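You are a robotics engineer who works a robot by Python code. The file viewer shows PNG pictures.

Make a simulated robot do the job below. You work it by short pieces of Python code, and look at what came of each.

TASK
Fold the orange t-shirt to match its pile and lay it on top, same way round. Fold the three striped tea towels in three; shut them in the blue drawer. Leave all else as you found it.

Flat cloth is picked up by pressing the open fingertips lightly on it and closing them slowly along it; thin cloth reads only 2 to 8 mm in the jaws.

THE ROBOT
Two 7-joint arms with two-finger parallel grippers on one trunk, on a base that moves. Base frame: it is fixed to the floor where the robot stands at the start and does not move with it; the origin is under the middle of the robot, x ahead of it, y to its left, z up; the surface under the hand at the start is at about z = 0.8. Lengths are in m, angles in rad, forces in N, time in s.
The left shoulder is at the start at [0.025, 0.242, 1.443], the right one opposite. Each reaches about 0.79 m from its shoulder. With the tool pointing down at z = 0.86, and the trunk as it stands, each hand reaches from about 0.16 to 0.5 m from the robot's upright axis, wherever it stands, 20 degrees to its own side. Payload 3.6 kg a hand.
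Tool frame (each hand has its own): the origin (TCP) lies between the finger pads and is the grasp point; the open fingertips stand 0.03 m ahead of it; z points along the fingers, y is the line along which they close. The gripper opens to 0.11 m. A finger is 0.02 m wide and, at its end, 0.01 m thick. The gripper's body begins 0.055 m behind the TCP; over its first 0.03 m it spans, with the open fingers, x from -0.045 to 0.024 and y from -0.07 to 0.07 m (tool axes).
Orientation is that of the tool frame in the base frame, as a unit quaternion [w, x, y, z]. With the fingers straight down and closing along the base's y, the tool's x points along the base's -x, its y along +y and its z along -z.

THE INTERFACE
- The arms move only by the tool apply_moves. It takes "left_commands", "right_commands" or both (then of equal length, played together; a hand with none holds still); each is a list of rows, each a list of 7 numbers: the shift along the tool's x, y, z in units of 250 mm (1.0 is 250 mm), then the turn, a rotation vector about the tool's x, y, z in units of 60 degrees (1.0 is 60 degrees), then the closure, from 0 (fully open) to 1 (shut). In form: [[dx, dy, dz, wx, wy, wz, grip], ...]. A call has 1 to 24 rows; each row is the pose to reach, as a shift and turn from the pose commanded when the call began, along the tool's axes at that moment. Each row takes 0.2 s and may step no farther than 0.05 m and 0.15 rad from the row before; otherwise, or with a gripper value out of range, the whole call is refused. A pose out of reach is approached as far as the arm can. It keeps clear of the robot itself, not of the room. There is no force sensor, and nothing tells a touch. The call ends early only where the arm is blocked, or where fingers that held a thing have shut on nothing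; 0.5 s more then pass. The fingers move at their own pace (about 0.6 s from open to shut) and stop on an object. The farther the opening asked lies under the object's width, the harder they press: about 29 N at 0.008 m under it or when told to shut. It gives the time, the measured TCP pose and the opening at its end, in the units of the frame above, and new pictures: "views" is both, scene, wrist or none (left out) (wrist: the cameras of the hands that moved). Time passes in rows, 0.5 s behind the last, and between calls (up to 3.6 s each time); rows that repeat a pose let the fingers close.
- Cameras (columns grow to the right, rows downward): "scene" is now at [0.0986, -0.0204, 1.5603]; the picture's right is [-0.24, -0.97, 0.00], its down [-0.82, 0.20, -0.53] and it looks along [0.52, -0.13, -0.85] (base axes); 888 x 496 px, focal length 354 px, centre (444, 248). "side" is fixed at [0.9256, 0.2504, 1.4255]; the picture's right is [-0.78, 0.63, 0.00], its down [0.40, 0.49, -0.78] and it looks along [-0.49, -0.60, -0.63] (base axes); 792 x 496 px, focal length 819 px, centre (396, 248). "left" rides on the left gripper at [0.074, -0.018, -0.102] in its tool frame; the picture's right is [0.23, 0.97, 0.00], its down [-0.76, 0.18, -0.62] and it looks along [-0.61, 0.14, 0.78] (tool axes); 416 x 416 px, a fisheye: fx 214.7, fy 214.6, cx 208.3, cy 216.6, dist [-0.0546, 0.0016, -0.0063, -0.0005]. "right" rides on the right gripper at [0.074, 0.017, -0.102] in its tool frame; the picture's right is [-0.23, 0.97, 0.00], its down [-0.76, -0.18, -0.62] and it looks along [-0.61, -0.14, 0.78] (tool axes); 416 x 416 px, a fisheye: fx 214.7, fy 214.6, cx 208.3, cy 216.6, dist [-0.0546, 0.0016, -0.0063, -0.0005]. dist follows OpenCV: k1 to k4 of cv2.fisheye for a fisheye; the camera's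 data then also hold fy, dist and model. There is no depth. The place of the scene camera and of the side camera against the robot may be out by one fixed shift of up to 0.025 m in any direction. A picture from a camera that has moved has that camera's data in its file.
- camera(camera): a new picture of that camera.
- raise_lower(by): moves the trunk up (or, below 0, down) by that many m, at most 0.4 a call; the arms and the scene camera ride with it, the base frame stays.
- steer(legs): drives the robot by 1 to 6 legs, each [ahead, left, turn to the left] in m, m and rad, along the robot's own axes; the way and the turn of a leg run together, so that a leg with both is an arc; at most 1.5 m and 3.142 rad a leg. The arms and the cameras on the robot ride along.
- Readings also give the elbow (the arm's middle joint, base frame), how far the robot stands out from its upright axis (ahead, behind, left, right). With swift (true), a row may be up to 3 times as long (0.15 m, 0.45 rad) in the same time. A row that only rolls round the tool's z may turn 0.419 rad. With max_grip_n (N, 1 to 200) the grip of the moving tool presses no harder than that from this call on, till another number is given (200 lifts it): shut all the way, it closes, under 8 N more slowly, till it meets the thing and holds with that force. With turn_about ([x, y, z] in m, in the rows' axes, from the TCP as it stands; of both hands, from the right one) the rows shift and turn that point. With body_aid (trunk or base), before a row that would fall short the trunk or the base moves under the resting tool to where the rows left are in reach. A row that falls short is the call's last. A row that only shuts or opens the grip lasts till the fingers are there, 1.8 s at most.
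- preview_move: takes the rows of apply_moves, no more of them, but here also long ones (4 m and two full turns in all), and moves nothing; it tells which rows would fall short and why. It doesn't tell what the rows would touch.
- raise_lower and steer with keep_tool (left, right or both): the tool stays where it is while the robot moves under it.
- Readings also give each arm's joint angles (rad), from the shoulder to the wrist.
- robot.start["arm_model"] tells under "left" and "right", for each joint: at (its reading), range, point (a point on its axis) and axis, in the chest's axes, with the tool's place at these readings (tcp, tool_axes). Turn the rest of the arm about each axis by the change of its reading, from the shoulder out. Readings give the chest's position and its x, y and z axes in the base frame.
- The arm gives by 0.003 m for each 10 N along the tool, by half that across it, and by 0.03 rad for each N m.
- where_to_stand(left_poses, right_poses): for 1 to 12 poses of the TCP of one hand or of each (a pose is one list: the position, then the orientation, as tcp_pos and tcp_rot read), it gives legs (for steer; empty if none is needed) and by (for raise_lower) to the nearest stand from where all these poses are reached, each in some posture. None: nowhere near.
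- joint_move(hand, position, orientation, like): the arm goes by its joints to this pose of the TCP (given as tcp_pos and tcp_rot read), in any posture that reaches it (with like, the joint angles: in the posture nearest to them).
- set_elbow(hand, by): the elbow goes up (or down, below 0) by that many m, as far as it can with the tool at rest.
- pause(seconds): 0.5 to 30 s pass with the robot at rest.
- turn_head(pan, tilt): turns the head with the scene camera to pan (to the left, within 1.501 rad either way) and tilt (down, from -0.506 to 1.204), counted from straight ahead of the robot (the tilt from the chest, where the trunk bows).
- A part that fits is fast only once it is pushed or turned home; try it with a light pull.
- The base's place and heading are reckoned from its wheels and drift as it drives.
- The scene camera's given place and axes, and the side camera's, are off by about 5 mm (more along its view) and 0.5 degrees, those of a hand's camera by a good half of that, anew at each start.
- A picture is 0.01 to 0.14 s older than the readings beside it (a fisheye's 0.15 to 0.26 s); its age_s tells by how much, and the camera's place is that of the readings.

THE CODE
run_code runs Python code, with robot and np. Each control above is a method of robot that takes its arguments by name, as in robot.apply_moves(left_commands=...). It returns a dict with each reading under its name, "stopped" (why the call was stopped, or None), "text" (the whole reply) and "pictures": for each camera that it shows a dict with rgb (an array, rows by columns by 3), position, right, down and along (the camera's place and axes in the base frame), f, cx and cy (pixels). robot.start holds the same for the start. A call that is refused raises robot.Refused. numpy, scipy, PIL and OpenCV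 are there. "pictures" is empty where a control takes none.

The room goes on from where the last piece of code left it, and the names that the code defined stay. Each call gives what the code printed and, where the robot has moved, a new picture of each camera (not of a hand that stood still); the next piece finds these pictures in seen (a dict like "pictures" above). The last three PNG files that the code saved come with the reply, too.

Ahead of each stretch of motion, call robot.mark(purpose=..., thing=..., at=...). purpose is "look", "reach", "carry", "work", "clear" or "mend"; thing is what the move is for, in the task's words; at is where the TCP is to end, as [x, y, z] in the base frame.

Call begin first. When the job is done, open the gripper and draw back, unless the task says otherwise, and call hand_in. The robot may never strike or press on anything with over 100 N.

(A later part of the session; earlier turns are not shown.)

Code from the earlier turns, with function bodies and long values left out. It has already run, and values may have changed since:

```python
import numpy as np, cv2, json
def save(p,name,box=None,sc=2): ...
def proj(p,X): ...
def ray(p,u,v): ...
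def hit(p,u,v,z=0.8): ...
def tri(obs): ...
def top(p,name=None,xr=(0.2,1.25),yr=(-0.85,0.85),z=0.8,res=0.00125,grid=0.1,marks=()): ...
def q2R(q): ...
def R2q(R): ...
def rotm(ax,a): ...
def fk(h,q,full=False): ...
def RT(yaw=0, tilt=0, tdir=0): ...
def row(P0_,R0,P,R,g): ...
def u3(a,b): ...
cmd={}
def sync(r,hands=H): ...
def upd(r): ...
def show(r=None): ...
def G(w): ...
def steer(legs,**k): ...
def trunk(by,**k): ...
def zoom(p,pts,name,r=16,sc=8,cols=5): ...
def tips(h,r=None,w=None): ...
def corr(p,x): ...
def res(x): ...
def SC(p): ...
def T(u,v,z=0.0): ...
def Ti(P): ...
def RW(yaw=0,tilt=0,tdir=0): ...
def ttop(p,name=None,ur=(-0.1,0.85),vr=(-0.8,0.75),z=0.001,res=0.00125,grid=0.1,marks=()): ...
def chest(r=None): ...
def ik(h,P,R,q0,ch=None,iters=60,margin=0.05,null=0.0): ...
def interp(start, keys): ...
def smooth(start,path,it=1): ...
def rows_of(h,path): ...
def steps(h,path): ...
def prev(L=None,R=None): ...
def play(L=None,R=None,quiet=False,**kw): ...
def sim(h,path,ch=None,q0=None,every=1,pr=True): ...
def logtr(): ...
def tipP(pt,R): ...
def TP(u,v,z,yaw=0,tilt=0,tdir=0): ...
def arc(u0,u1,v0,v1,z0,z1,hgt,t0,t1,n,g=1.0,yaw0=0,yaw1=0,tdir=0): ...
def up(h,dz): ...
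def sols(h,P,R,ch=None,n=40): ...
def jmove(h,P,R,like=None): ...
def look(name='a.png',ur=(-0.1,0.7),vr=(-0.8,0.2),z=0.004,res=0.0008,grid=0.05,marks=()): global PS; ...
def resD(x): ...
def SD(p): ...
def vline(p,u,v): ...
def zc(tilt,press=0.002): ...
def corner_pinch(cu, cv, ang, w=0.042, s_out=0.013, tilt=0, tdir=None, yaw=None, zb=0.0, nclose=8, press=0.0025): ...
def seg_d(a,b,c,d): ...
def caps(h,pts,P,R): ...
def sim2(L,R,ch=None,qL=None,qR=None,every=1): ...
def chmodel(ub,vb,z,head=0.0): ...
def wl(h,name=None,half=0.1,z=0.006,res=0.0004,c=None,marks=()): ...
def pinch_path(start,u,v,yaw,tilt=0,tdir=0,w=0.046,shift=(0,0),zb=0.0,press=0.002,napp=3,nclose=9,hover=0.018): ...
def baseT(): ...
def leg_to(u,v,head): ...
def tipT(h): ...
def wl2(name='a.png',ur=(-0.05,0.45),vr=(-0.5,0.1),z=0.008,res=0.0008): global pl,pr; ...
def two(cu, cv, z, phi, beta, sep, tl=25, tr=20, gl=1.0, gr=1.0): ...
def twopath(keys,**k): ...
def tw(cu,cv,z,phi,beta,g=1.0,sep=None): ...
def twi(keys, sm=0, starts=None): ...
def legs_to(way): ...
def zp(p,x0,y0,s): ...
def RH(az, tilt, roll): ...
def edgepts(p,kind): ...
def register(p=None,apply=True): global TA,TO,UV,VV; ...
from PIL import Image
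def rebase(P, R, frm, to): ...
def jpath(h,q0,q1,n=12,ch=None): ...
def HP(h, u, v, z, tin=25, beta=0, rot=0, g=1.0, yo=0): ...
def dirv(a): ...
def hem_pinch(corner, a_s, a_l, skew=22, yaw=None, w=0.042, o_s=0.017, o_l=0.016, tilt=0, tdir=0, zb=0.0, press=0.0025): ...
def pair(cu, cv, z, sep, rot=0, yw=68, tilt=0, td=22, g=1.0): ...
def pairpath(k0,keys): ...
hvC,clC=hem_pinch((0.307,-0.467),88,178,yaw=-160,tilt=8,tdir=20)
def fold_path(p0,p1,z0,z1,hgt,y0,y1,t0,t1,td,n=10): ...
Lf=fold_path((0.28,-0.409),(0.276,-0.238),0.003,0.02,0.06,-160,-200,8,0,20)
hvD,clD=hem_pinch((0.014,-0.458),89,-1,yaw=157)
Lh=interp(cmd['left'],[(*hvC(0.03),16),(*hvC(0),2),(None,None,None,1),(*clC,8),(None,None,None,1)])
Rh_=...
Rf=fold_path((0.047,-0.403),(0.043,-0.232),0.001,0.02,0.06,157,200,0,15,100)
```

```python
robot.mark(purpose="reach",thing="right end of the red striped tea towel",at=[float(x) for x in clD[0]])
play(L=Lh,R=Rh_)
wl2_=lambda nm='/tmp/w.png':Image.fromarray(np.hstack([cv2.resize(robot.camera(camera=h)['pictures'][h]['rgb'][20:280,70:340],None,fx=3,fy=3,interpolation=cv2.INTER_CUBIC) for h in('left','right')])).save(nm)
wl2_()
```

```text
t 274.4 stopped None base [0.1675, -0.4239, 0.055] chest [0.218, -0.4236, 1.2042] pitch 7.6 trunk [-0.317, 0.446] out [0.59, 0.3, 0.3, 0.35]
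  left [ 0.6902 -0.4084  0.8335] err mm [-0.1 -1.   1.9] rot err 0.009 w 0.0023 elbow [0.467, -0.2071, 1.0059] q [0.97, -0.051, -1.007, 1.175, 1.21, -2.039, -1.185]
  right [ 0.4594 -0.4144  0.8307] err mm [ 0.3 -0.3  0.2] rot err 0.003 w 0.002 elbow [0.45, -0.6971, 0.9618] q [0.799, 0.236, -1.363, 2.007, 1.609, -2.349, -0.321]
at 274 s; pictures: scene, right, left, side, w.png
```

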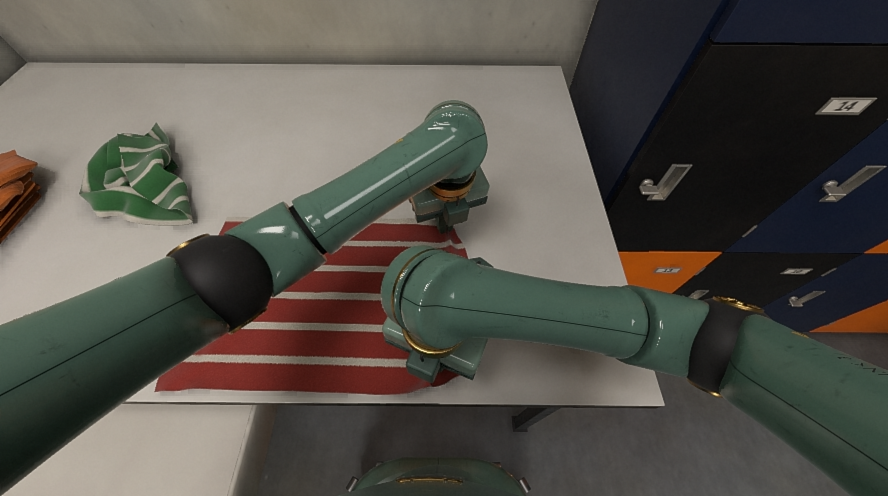

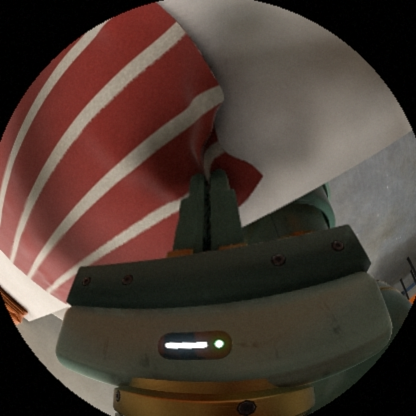

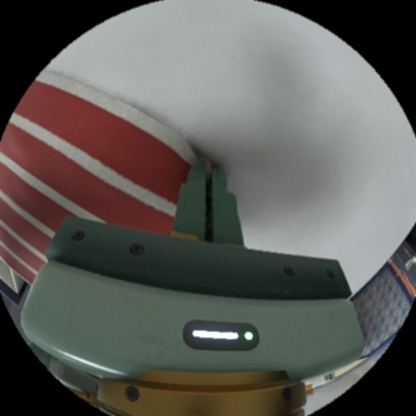

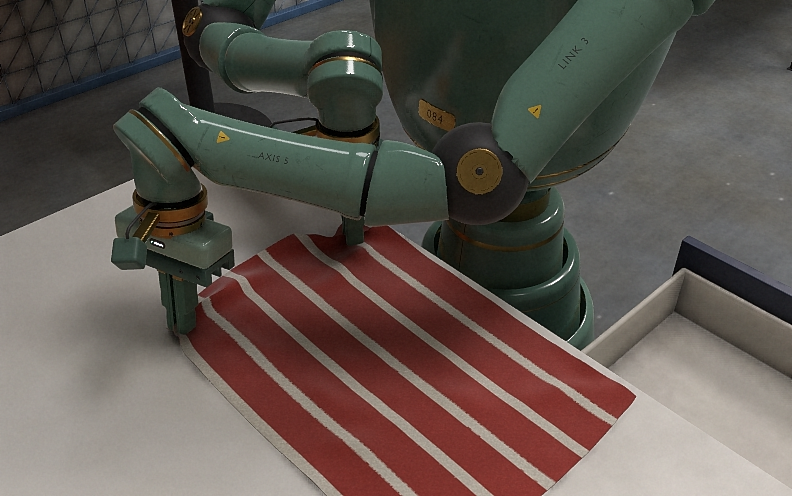

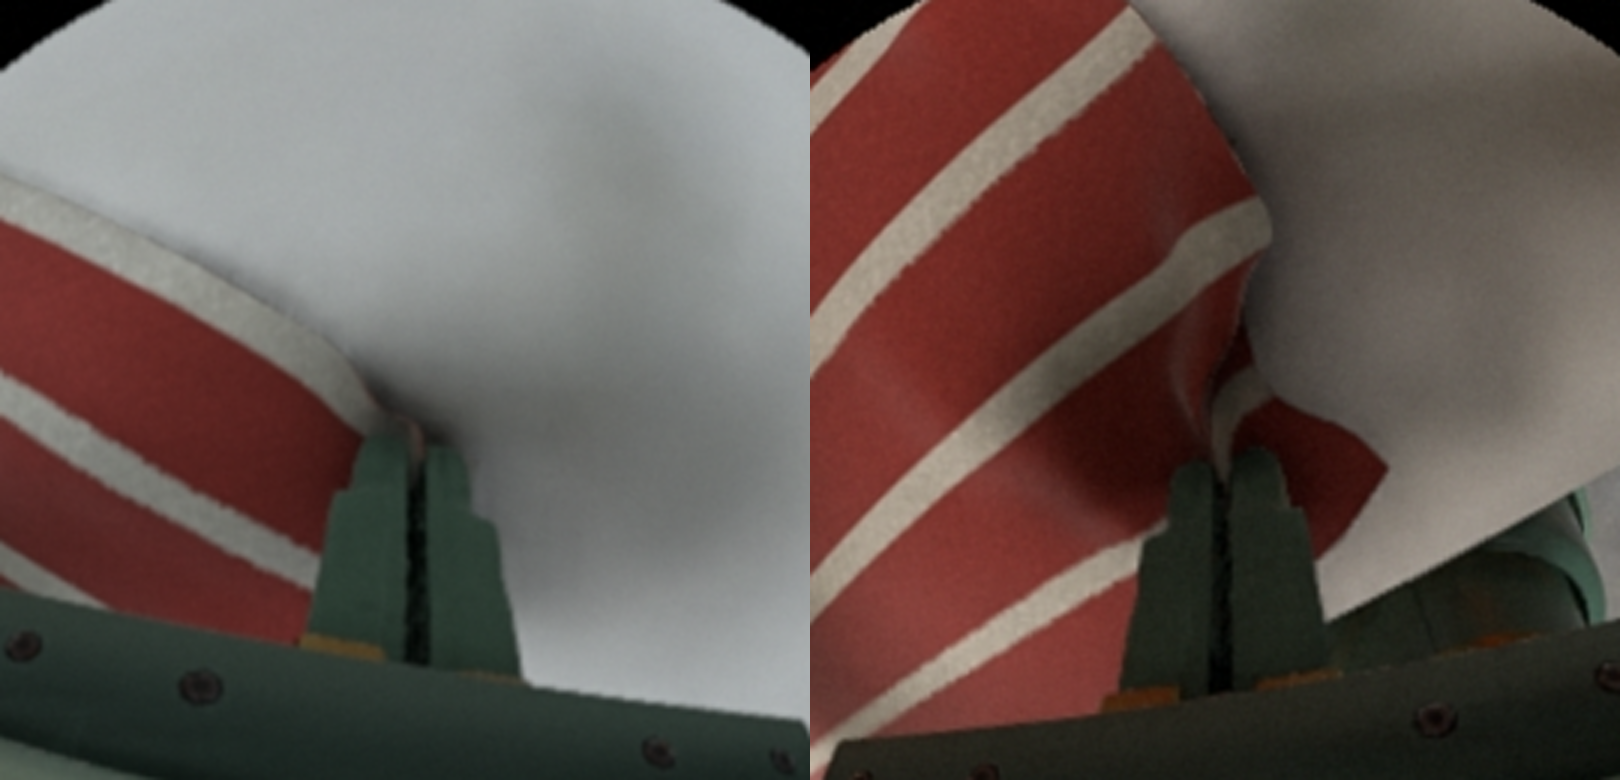

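```python
Lf=fold_path((0.282,-0.408),(0.276,-0.245),0.003,0.022,0.058,-160,-200,8,0,20); Rf=fold_path((0.047,-0.403),(0.043,-0.240),0.001,0.022,0.058,157,200,0,12,100)
robot.mark(purpose="work",thing="red striped tea towel: fold the right third over",at=[float(x) for x in Rf[-1][0]])
play(L=Lf,R=Rf)
look('/tmp/t.png',(-0.05,0.4),(-0.5,0.05),res=0.0006,z=0.008)
PD=SD(robot.camera(camera='side')['pictures']['side']); ttop(PD,'/tmp/d.png',(-0.05,0.4),(-0.5,0.05),z=0.008,res=0.0006,grid=0.05);
```

```text
t 277.0 stopped None base [0.1675, -0.4239, 0.055] chest [0.2188, -0.423, 1.2036] pitch 7.6 trunk [-0.317, 0.446] out [0.62, 0.3, 0.4, 0.3]
  left [ 0.6786 -0.2434  0.8517] err mm [ 0.1 -0.3 -0.3] rot err 0.005 w 0.0023 elbow [0.4381, -0.0891, 0.9909] q [0.869, 0.321, -0.759, 1.468, 1.555, -2.3, -1.95]
  right [ 0.4474 -0.2574  0.85  ] err mm [ 0.3  0.7 -1.3] rot err 0.003 w 0.002 elbow [0.4229, -0.5719, 0.9552] q [0.726, -0.176, -1.271, 1.641, 1.374, -2.166, -1.271]
at 277 s; pictures: scene, right, left, side, t.png, d.png
```

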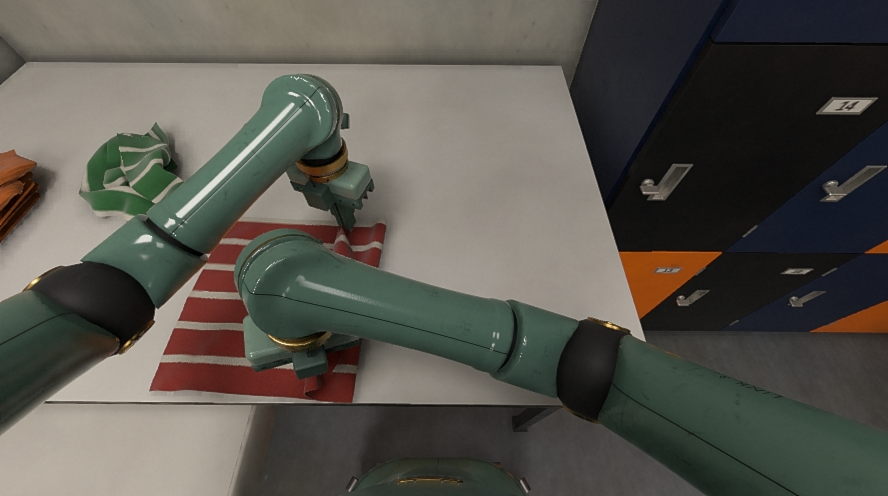

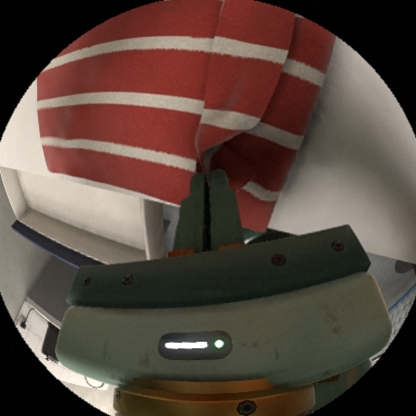

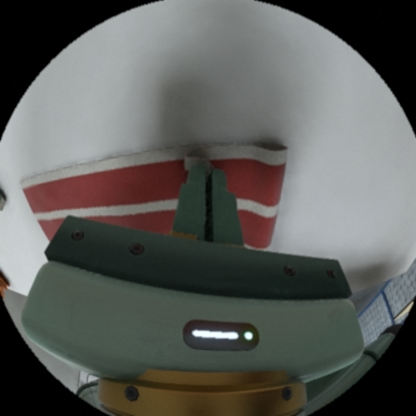

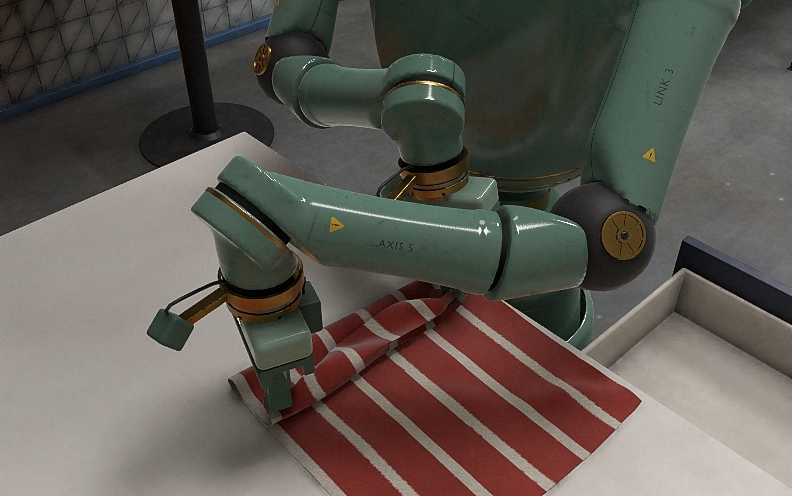

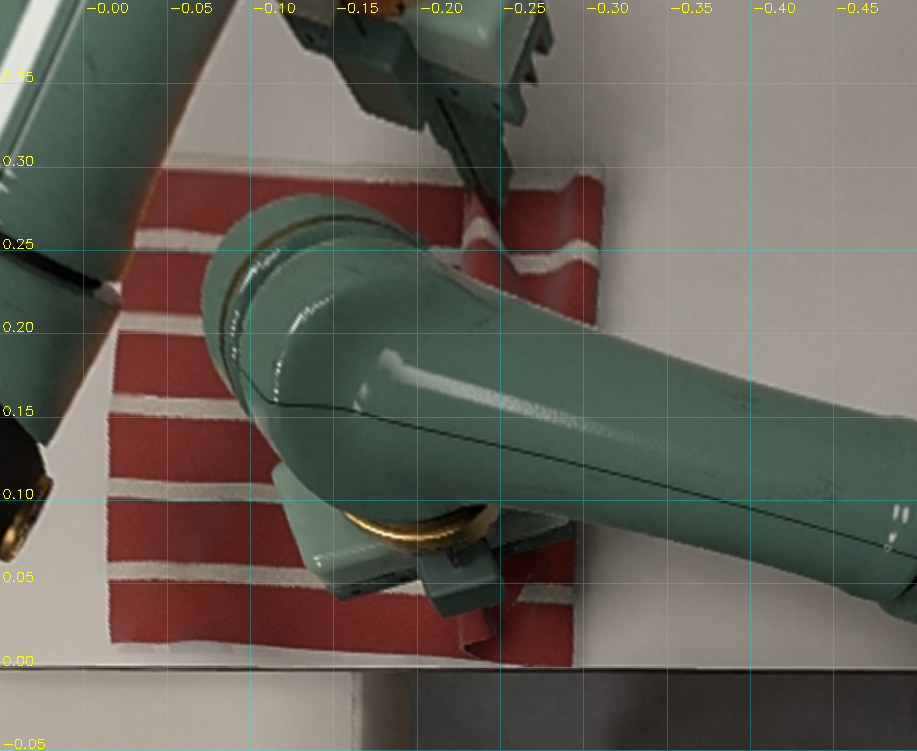

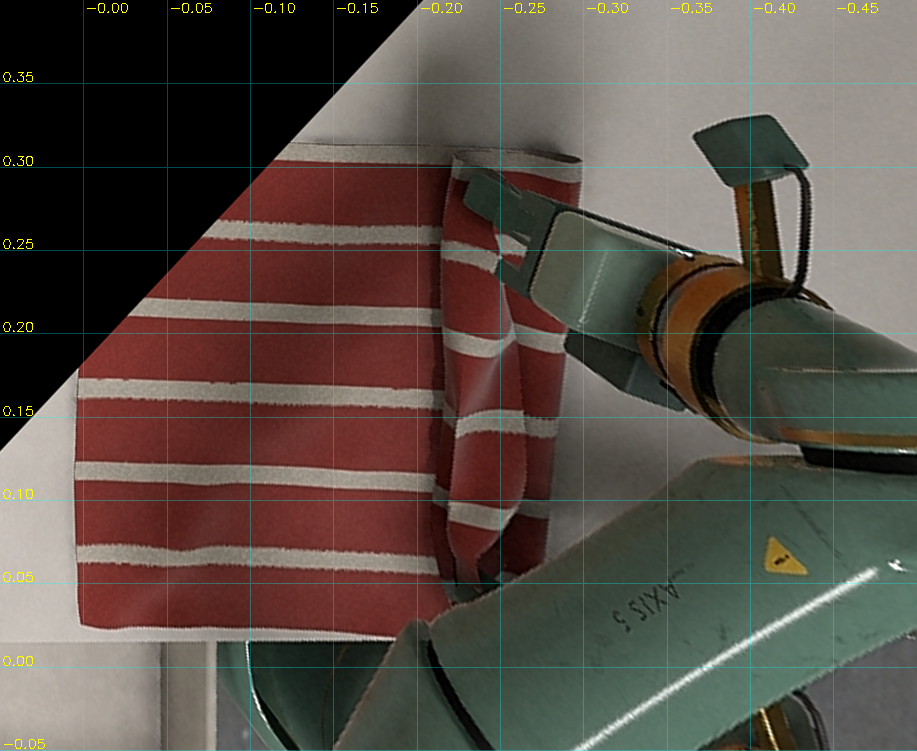

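```python
Ls=interp(cmd['left'],[(*TP(0.277,-0.238,0.019,-200,0,20),G(0.022),2),(*TP(0.285,-0.135,0.019,-200,0,20),G(0.024),6),(*TP(0.285,-0.11,0.07,-200,0,20),G(0.042),2)])
Rs=interp(cmd['right'],[(*TP(0.042,-0.233,0.020,200,15,100),G(0.022),2),(*TP(0.035,-0.130,0.022,200,35,100),G(0.024),6),(*TP(0.04,-0.13,0.07,200,35,100),G(0.042),2)])
ok=prev(Ls,Rs)
if ok:
    robot.mark(purpose="work",thing="red striped tea towel: smooth the hem out",at=[float(x) for x in Rs[-1][0]])
    play(L=Ls,R=Rs)
    PD=SD(robot.camera(camera='side')['pictures']['side']); save(PD,'/tmp/d.png',(180,200,700,496),3)
```

```text
left 10 steps [0.028 0.   ]
right 10 steps [0.024 0.058]
every row is in reach
t 279.6 stopped None base [0.1675, -0.4239, 0.055] chest [0.2189, -0.4228, 1.2035] pitch 7.7 trunk [-0.317, 0.446] out [0.63, 0.3, 0.48, 0.31]
  left [ 0.6802 -0.1074  0.8996] err mm [ 0.7  0.4 -0.4] rot err 0.004 w 0.0416 elbow [0.416, -0.006, 1.0261] q [0.901, 0.609, -0.639, 1.525, 1.775, -2.361, -2.101]
  right [ 0.4411 -0.1581  0.8929] err mm [ 1.   1.  -1.7] rot err 0.006 w 0.0422 elbow [0.4311, -0.541, 0.975] q [0.791, -0.278, -1.265, 1.506, 1.229, -1.595, -1.564]
at 280 s; pictures: scene, right, left, side, d.png
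```

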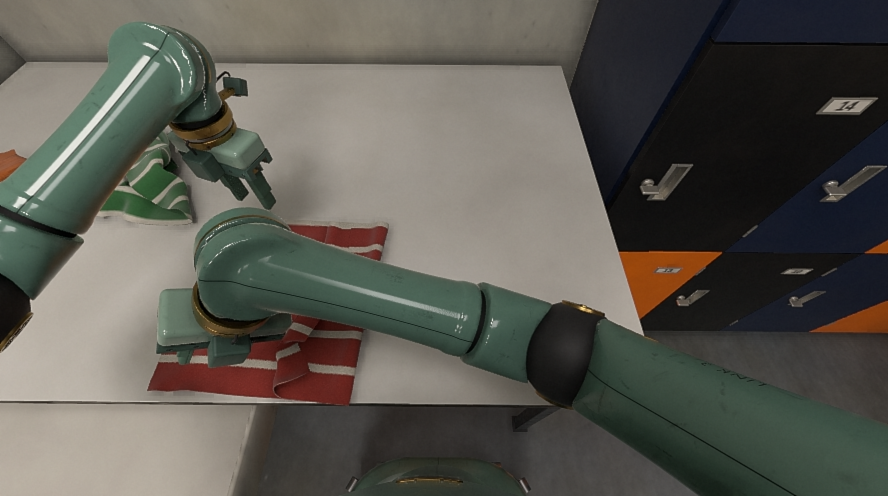

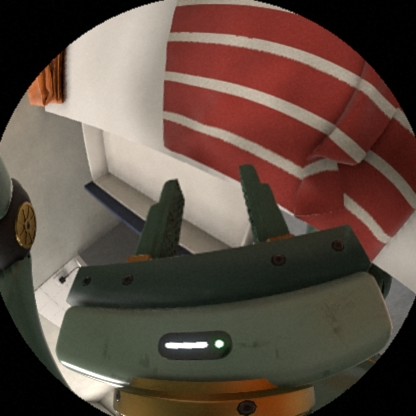

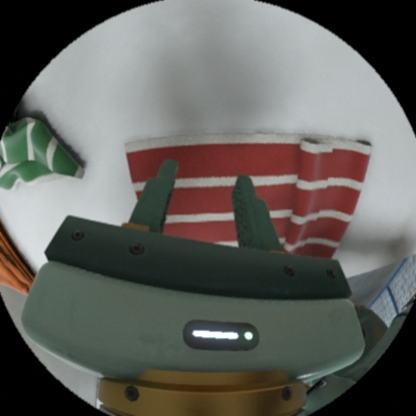

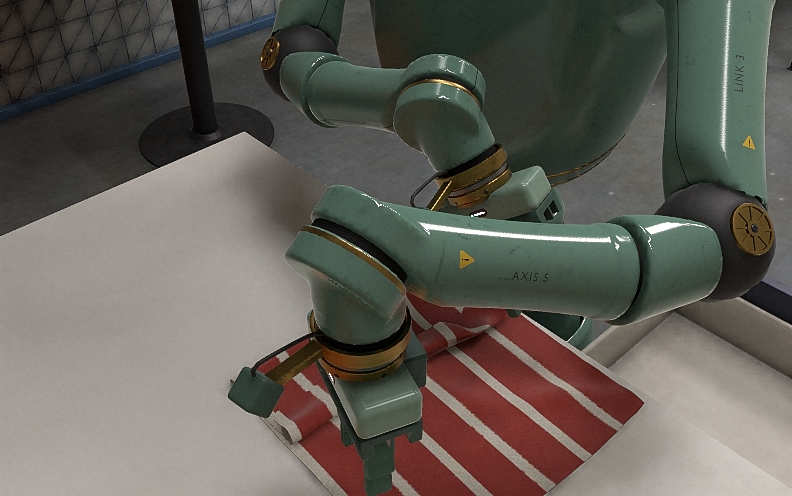

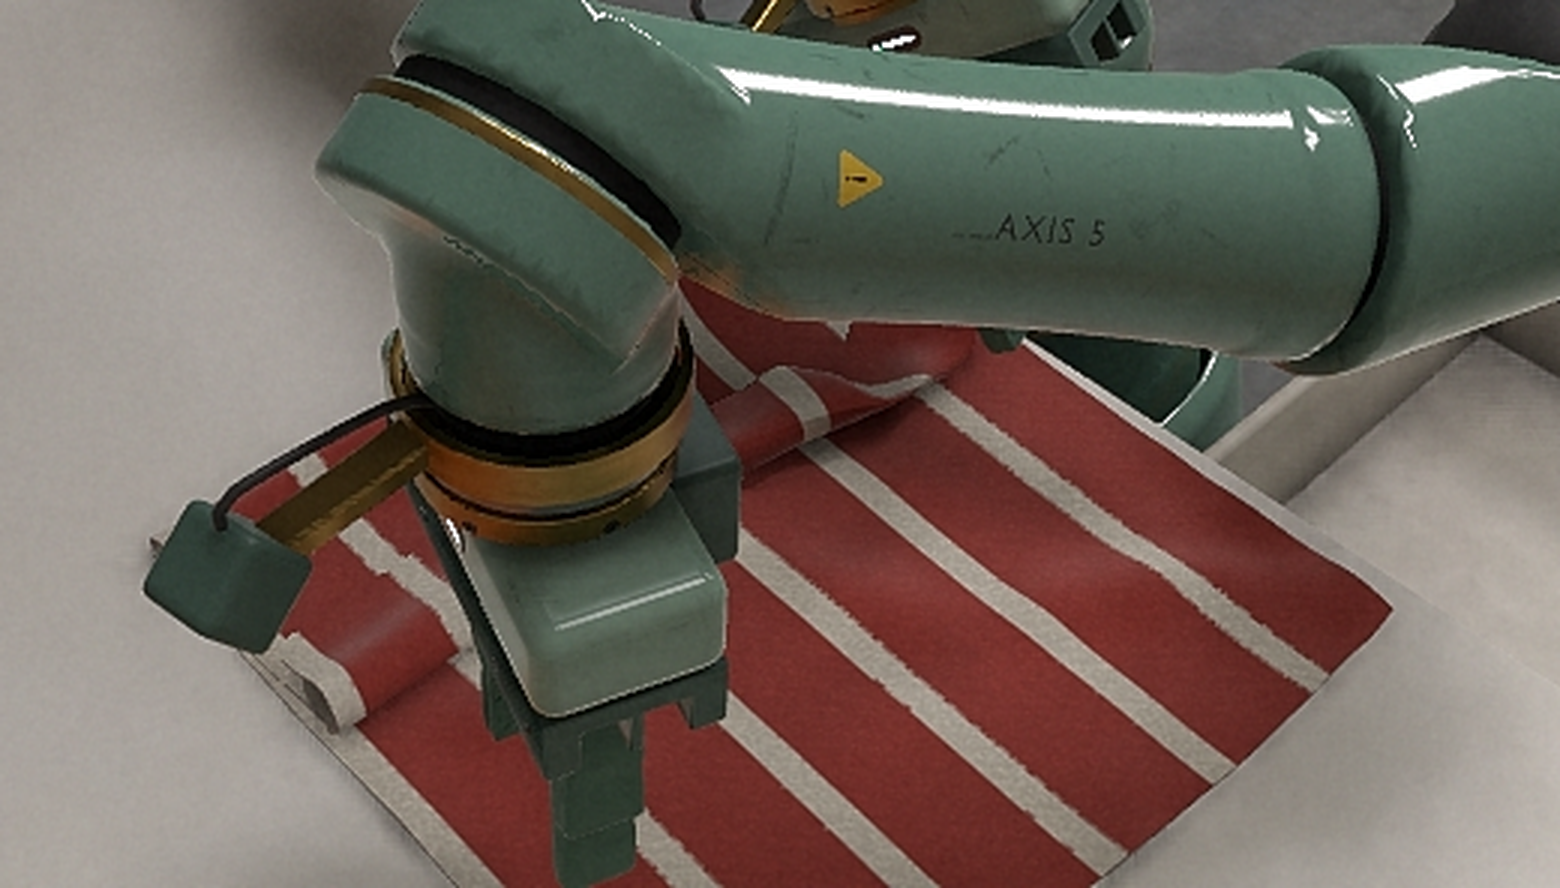

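```python
pl=robot.camera(camera='left')['pictures']['left']; pr=robot.camera(camera='right')['pictures']['right']
a=ttop(pl,None,(-0.03,0.35),(-0.35,0.02),z=0.008,res=0.0005,grid=0.025); b=ttop(pr,None,(-0.03,0.35),(-0.35,0.02),z=0.008,res=0.0005,grid=0.025)
Image.fromarray(np.hstack([a,b])).save('/tmp/w.png')
look('/tmp/t.png',(-0.03,0.35),(-0.35,0.02),res=0.0004,z=0.008,grid=0.025)
```

```text
at 280 s; pictures: w.png, t.png
```

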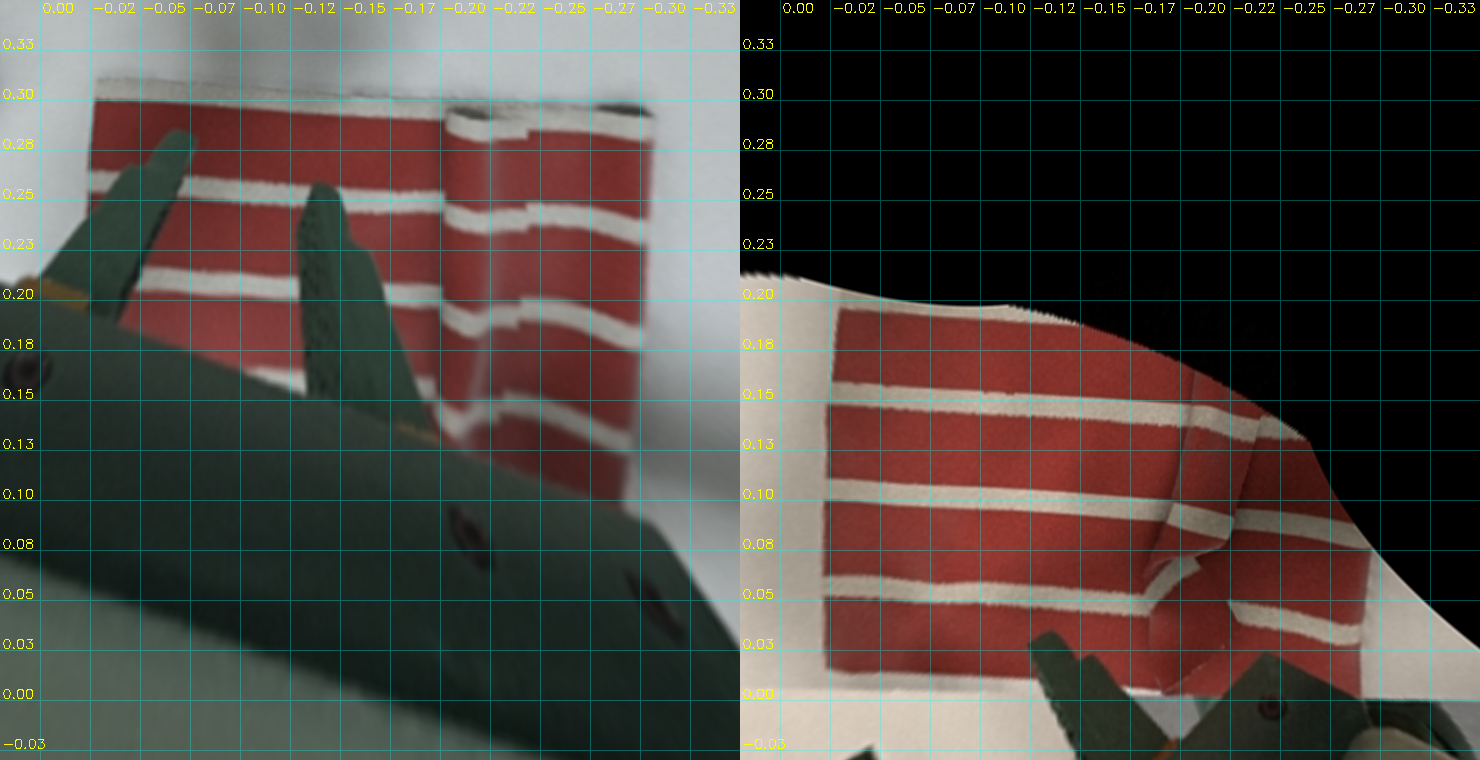

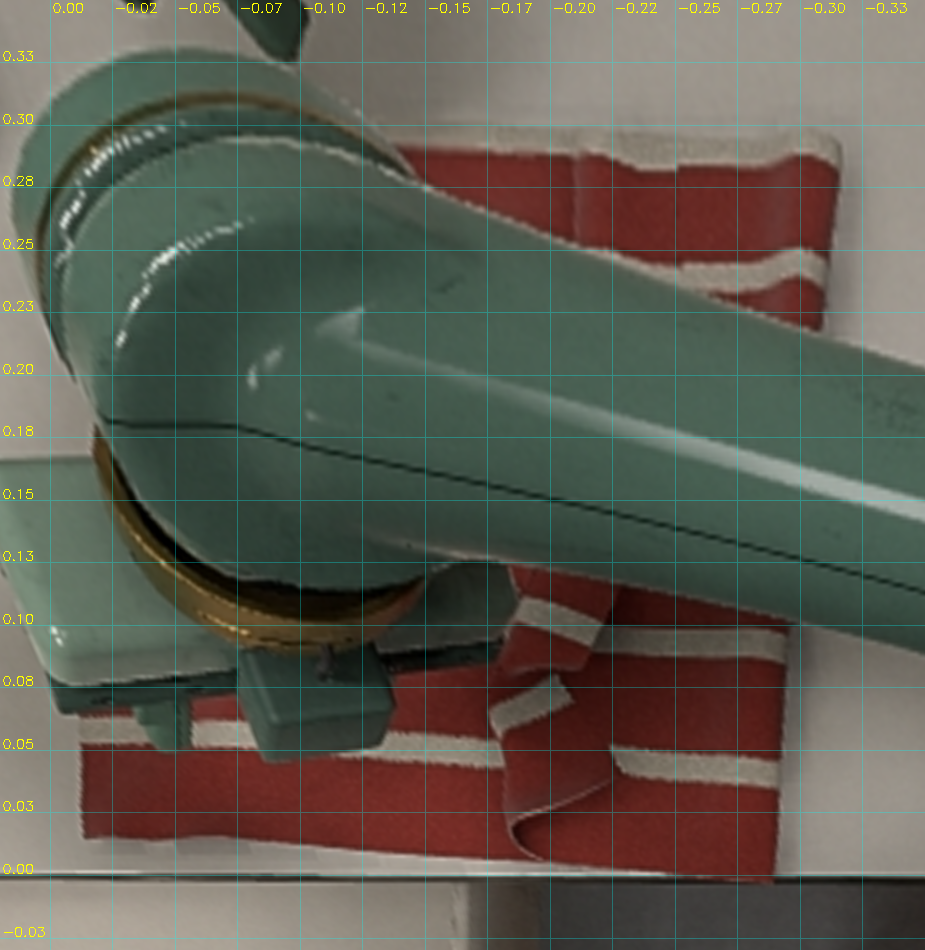

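```python
def low(R,w): return abs(R[2,0])*0.01+abs(R[2,1])*(w/2+0.01)
def SP(u,v,z,yaw,tilt,tdir,w):   # pose whose lowest fingertip corner is at height z
    R=RW(yaw,tilt,tdir); return (tipP(T(u,v,z+low(R,w)),R),R,G(w) if w>0 else 1.0)
Ls=interp(cmd['left'],[(*SP(0.262,-0.255,0.035,-185,0,0,0.014),5),(*SP(0.262,-0.268,0.0085,-185,0,0,0.014),2),(*SP(0.268,-0.135,0.0075,-185,0,0,0.014),9),(*SP(0.27,-0.115,0.06,-185,0,0,0.03),2)])
Rs=interp(cmd['right'],[(*SP(0.05,-0.235,0.035,175,20,90,0.014),5),(*SP(0.05,-0.245,0.007,175,20,90,0.014),2),(*SP(0.05,-0.11,0.006,175,35,90,0.014),9),(*SP(0.06,-0.115,0.06,175,35,90,0.03),2)])
Ls=smooth(cmd['left'],Ls[:6],1)+Ls[6:]; Rs=smooth(cmd['right'],Rs[:6],1)+Rs[6:]
ok=prev(Ls,Rs)
if ok:
    robot.mark(purpose="mend",thing="red striped tea towel: stroke the doubled hem flat",at=[float(x) for x in Rs[-1][0]])
    play(L=Ls,R=Rs)
def wtop(ur,vr,z=0.008,res=0.0005,nm='/tmp/w.png',hs=('left','right')):
    Image.fromarray(np.hstack([ttop(robot.camera(camera=h)['pictures'][h],None,ur,vr,z=z,res=res,grid=0.025) for h in hs])).save(nm)
wtop((-0.03,0.35),(-0.35,0.02))
```

```text
left 18 steps [0.03  0.052]
right 18 steps [0.03 0.1 ]
every row is in reach
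t 283.8 stopped None base [0.1675, -0.4239, 0.055] chest [0.2189, -0.423, 1.2039] pitch 7.6 trunk [-0.317, 0.446] out [0.61, 0.3, 0.49, 0.31]
  left [ 0.6654 -0.1136  0.8899] err mm [ 0.6  0.1 -0.1] rot err 0.004 w 0.03 elbow [0.4048, 0.002, 1.022] q [0.862, 0.641, -0.667, 1.593, 1.765, -2.318, -1.819]
  right [ 0.4574 -0.143   0.8975] err mm [ 1.2  0.4 -1.9] rot err 0.007 w 0.0297 elbow [0.446, -0.5341, 0.9931] q [0.878, -0.297, -1.335, 1.459, 1.159, -1.491, -1.105]
at 284 s; pictures: scene, right, left, side, w.png
```

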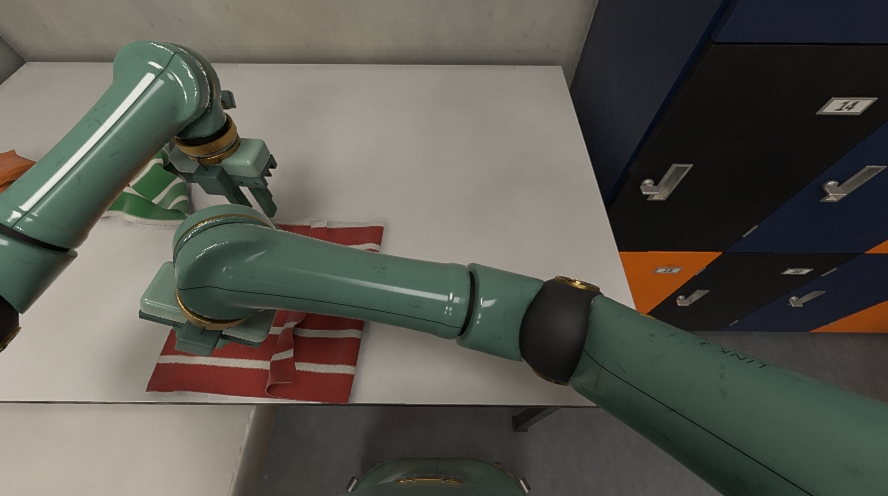

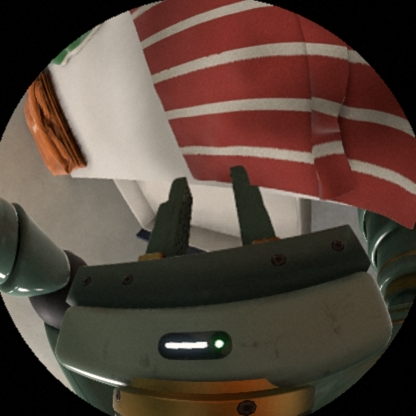

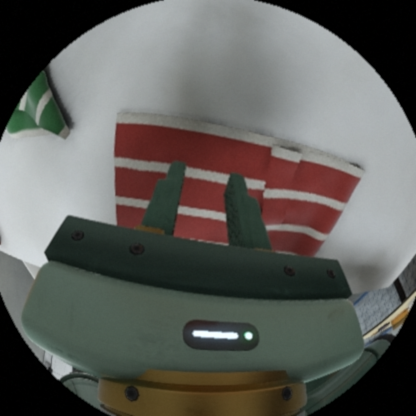

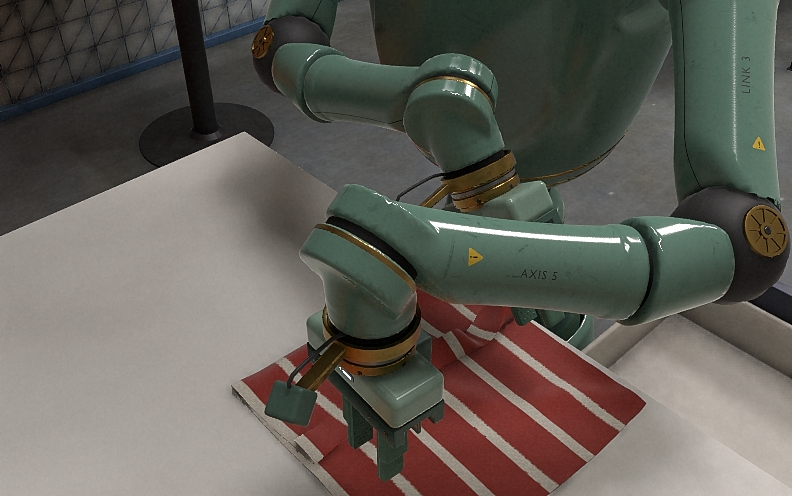

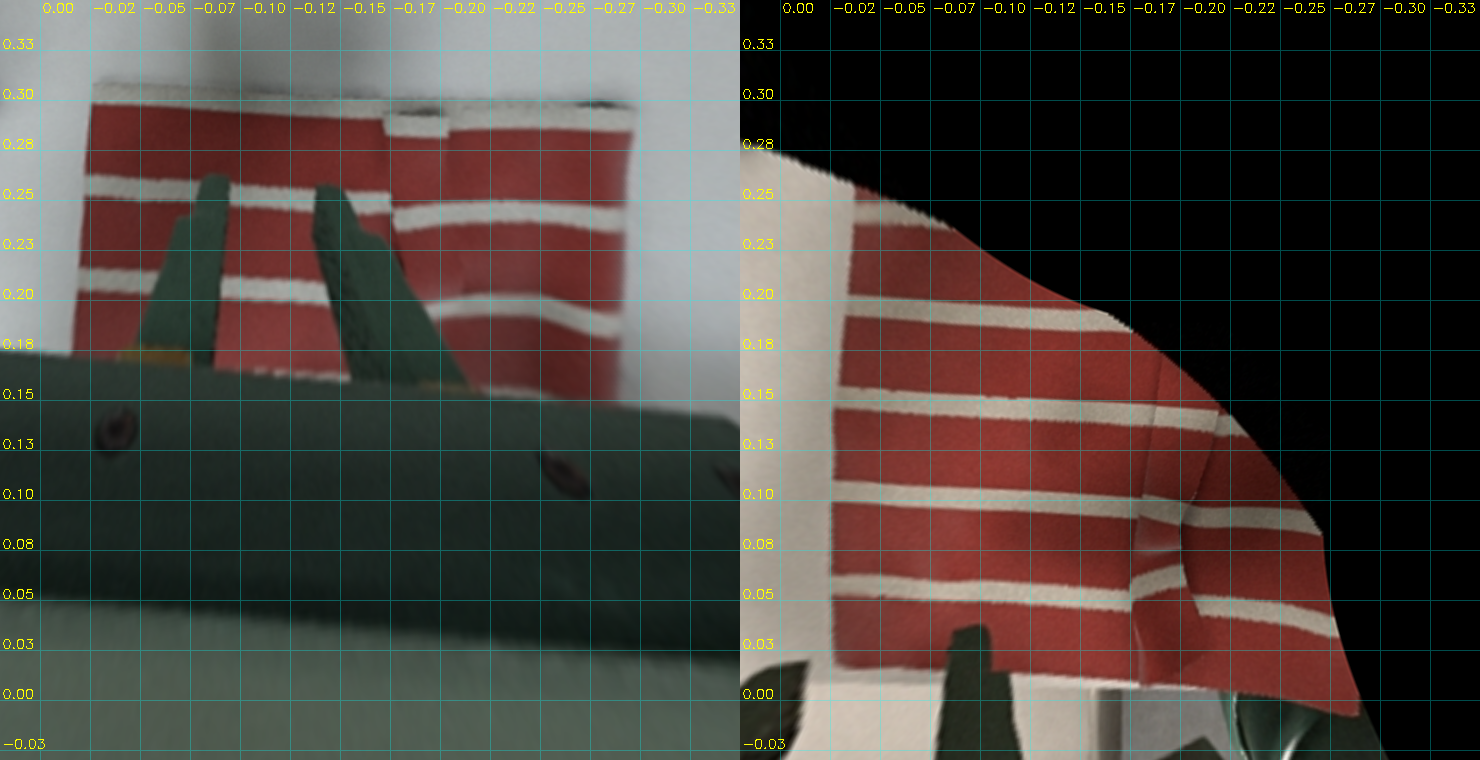

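```python
robot.mark(purpose="reach",thing="left end of the red striped tea towel",at=[float(x) for x in T(0.05,-0.2,0.08)])
steer([leg_to(-0.245,-0.395,48)])
r=robot.turn_head(pan=-0.42,tilt=1.0); upd(r)
PS=register(); print(baseT(),tipT('left'),tipT('right'))
look('/tmp/t.png',(-0.03,0.35),(-0.35,0.05),res=0.0004,z=0.005,grid=0.025)
```

```text
t 286.4 stopped None base [0.1717, -0.4239, 0.867] chest [0.2018, -0.3891, 1.2037] pitch 7.6 trunk [-0.317, 0.446] out [0.61, 0.3, 0.49, 0.31]
  left [0.2843 0.1478 0.8897] err mm [0. 0. 0.] rot err 0.0 w 0.03 elbow [0.0222, 0.0381, 1.0221] q [0.862, 0.641, -0.667, 1.592, 1.765, -2.318, -1.82]
  right [ 0.1622 -0.0238  0.898 ] err mm [0. 0. 0.] rot err 0.0 w 0.0297 elbow [0.4388, -0.3001, 0.9931] q [0.878, -0.297, -1.335, 1.461, 1.159, -1.492, -1.103]
register 19 17 [ 0.0189 -0.0063 -0.026 ]
(np.float64(-0.24946186977049586), np.float64(-0.3955086491445889), np.float64(47.744055348757804)) [-0.11755992  0.17198022  0.0597003 ] [-0.25826813  0.01605469  0.07336318]
at 288 s; pictures: scene, right, left, side, t.png
```

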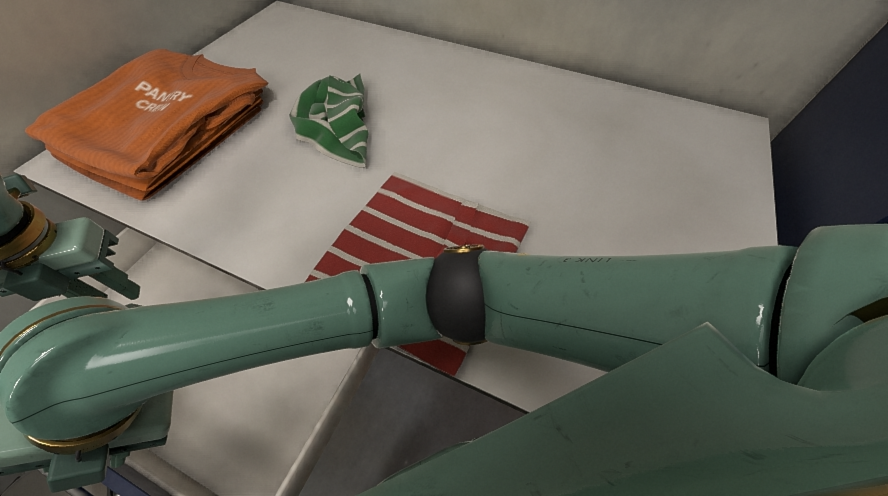

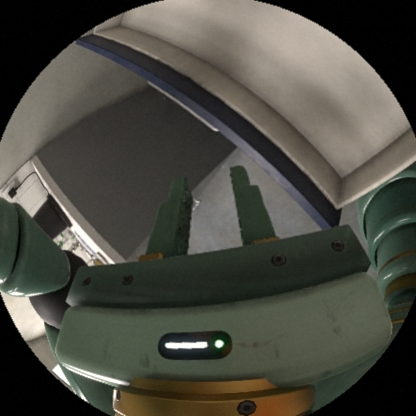

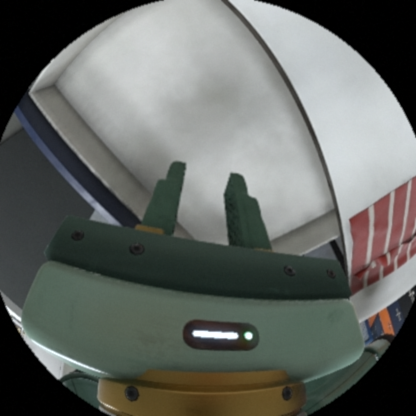

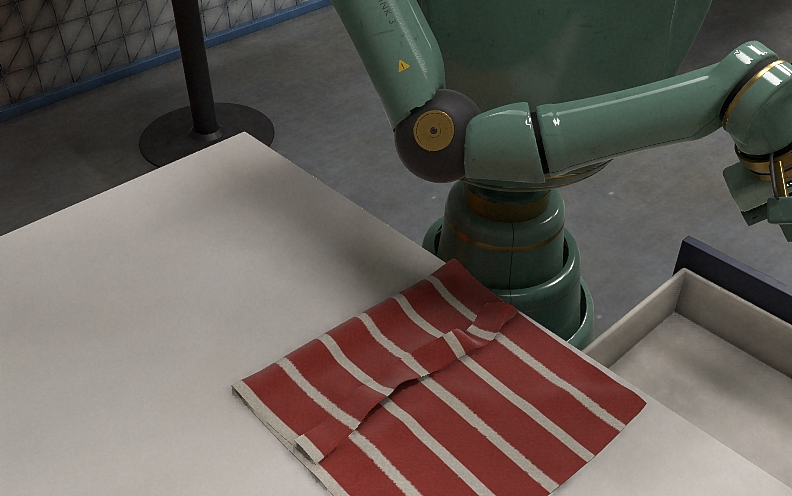

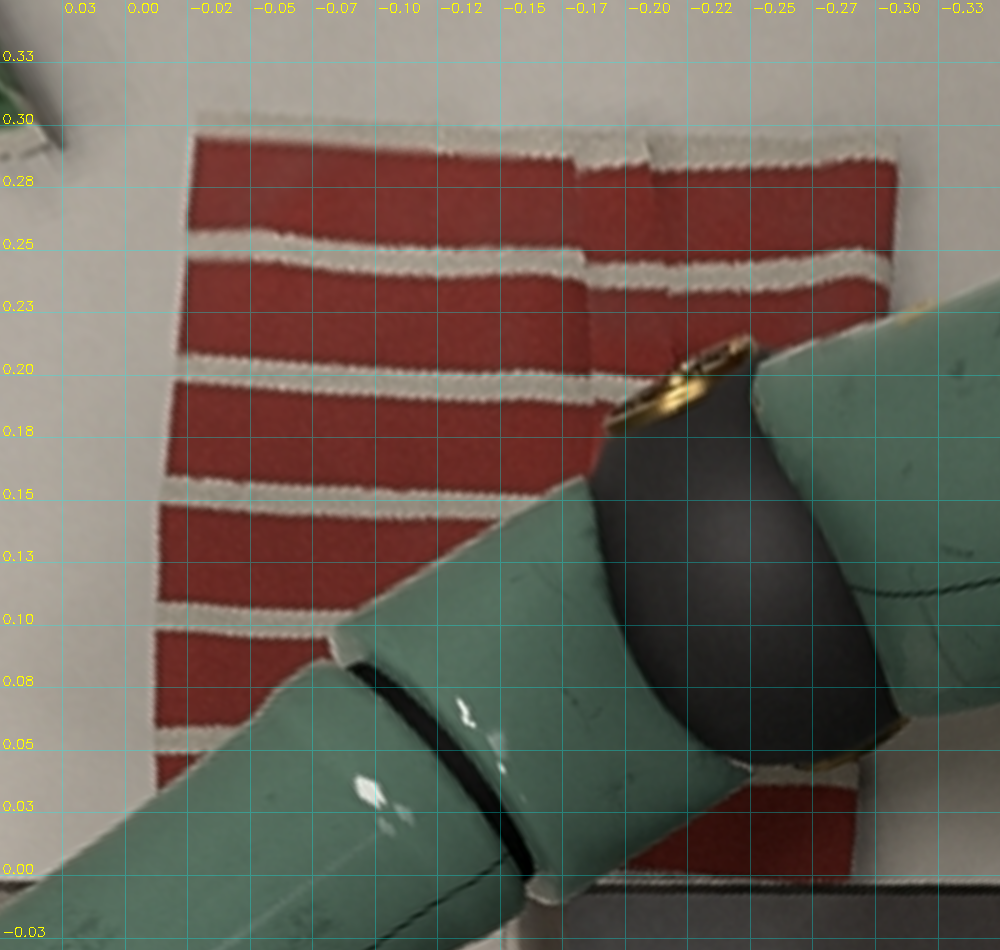

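```python
Lh=interp(cmd['left'],[(*TP(-0.03,0.0,0.07,-70,0,0),G(0.018),8),(*TP(0.05,-0.208,0.03,0,3,90),G(0.018),9)])
Rh_=interp(cmd['right'],[(*TP(0.05,-0.13,0.07,200,15,100),G(0.018),9),(*TP(0.265,-0.214,0.03,180,3,90),G(0.018),8)])
Lh=smooth(cmd['left'],Lh,1); Rh_=smooth(cmd['right'],Rh_,1)
ok=prev(Lh,Rh_); sim2(Lh,Rh_,every=4)
if ok:
    robot.mark(purpose="mend",thing="red striped tea towel: doubled hem",at=[float(x) for x in Rh_[-1][0]])
    play(L=Lh,R=Rh_)
    a=wl('left',z=0.006,half=0.08,res=0.00025); b=wl('right',z=0.006,half=0.08,res=0.00025); Image.fromarray(np.hstack([a,b])).save('/tmp/w.png')
```

```text
left 17 steps [0.025 0.147]
right 17 steps [0.037 0.061]
every row is in reach
0 L [ 0.9  0.7 -0.8  1.6  1.8 -2.3 -1.6] e0.000 [-0.38  0.08  0.23] R [ 0.9 -0.2 -1.3  1.6  1.2 -1.6 -1. ] e0.000 [ 0.05 -0.29  0.19] gap 0.062
4 L [ 1.1  0.6 -1.1  1.8  1.8 -2.2 -0.7] e0.000 [-0.35  0.09  0.25] R [ 1.   0.2 -1.3  1.9  1.4 -1.8 -0.7] e0.000 [ 0.15 -0.34  0.2 ] gap 0.053
8 L [ 1.2  0.4 -1.4  1.8  1.8 -2.1  0.1] e0.000 [-0.29  0.08  0.27] R [ 1.1  0.5 -1.3  2.1  1.5 -1.9 -0.6] e0.000 [ 0.22 -0.42  0.24] gap 0.030
12 L [ 1.3  0.2 -1.5  1.8  1.8 -2.   0.8] e0.000 [-0.22  0.05  0.27] R [ 1.1  0.7 -1.2  2.   1.6 -1.8 -0.8] e0.000 [ 0.25 -0.48  0.26] gap 0.064
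16 L [ 1.3 -0.1 -1.7  1.6  1.7 -1.9  1.5] e0.000 [-0.15 -0.02  0.27] R [ 1.1  0.8 -1.2  1.7  1.7 -1.8 -0.9] e0.000 [ 0.26 -0.51  0.28] gap 0.115
t 291.7 stopped None base [0.1717, -0.4239, 0.867] chest [0.2017, -0.3892, 1.204] pitch 7.6 trunk [-0.317, 0.446] out [0.54, 0.3, 0.3, 0.53]
  left [ 0.4653 -0.228   0.8592] err mm [ 0.6 -0.  -0.8] rot err 0.006 w 0.0182 elbow [0.2379, -0.0599, 1.03] q [1.103, -0.093, -1.496, 1.592, 1.679, -2.155, 1.532]
  right [ 0.6804 -0.2257  0.86  ] err mm [0.6 1.  0. ] rot err 0.007 w 0.0178 elbow [0.677, -0.5251, 1.058] q [0.977, 0.813, -1.052, 1.723, 1.691, -1.868, -0.941]
at 292 s; pictures: scene, right, left, side, w.png
```

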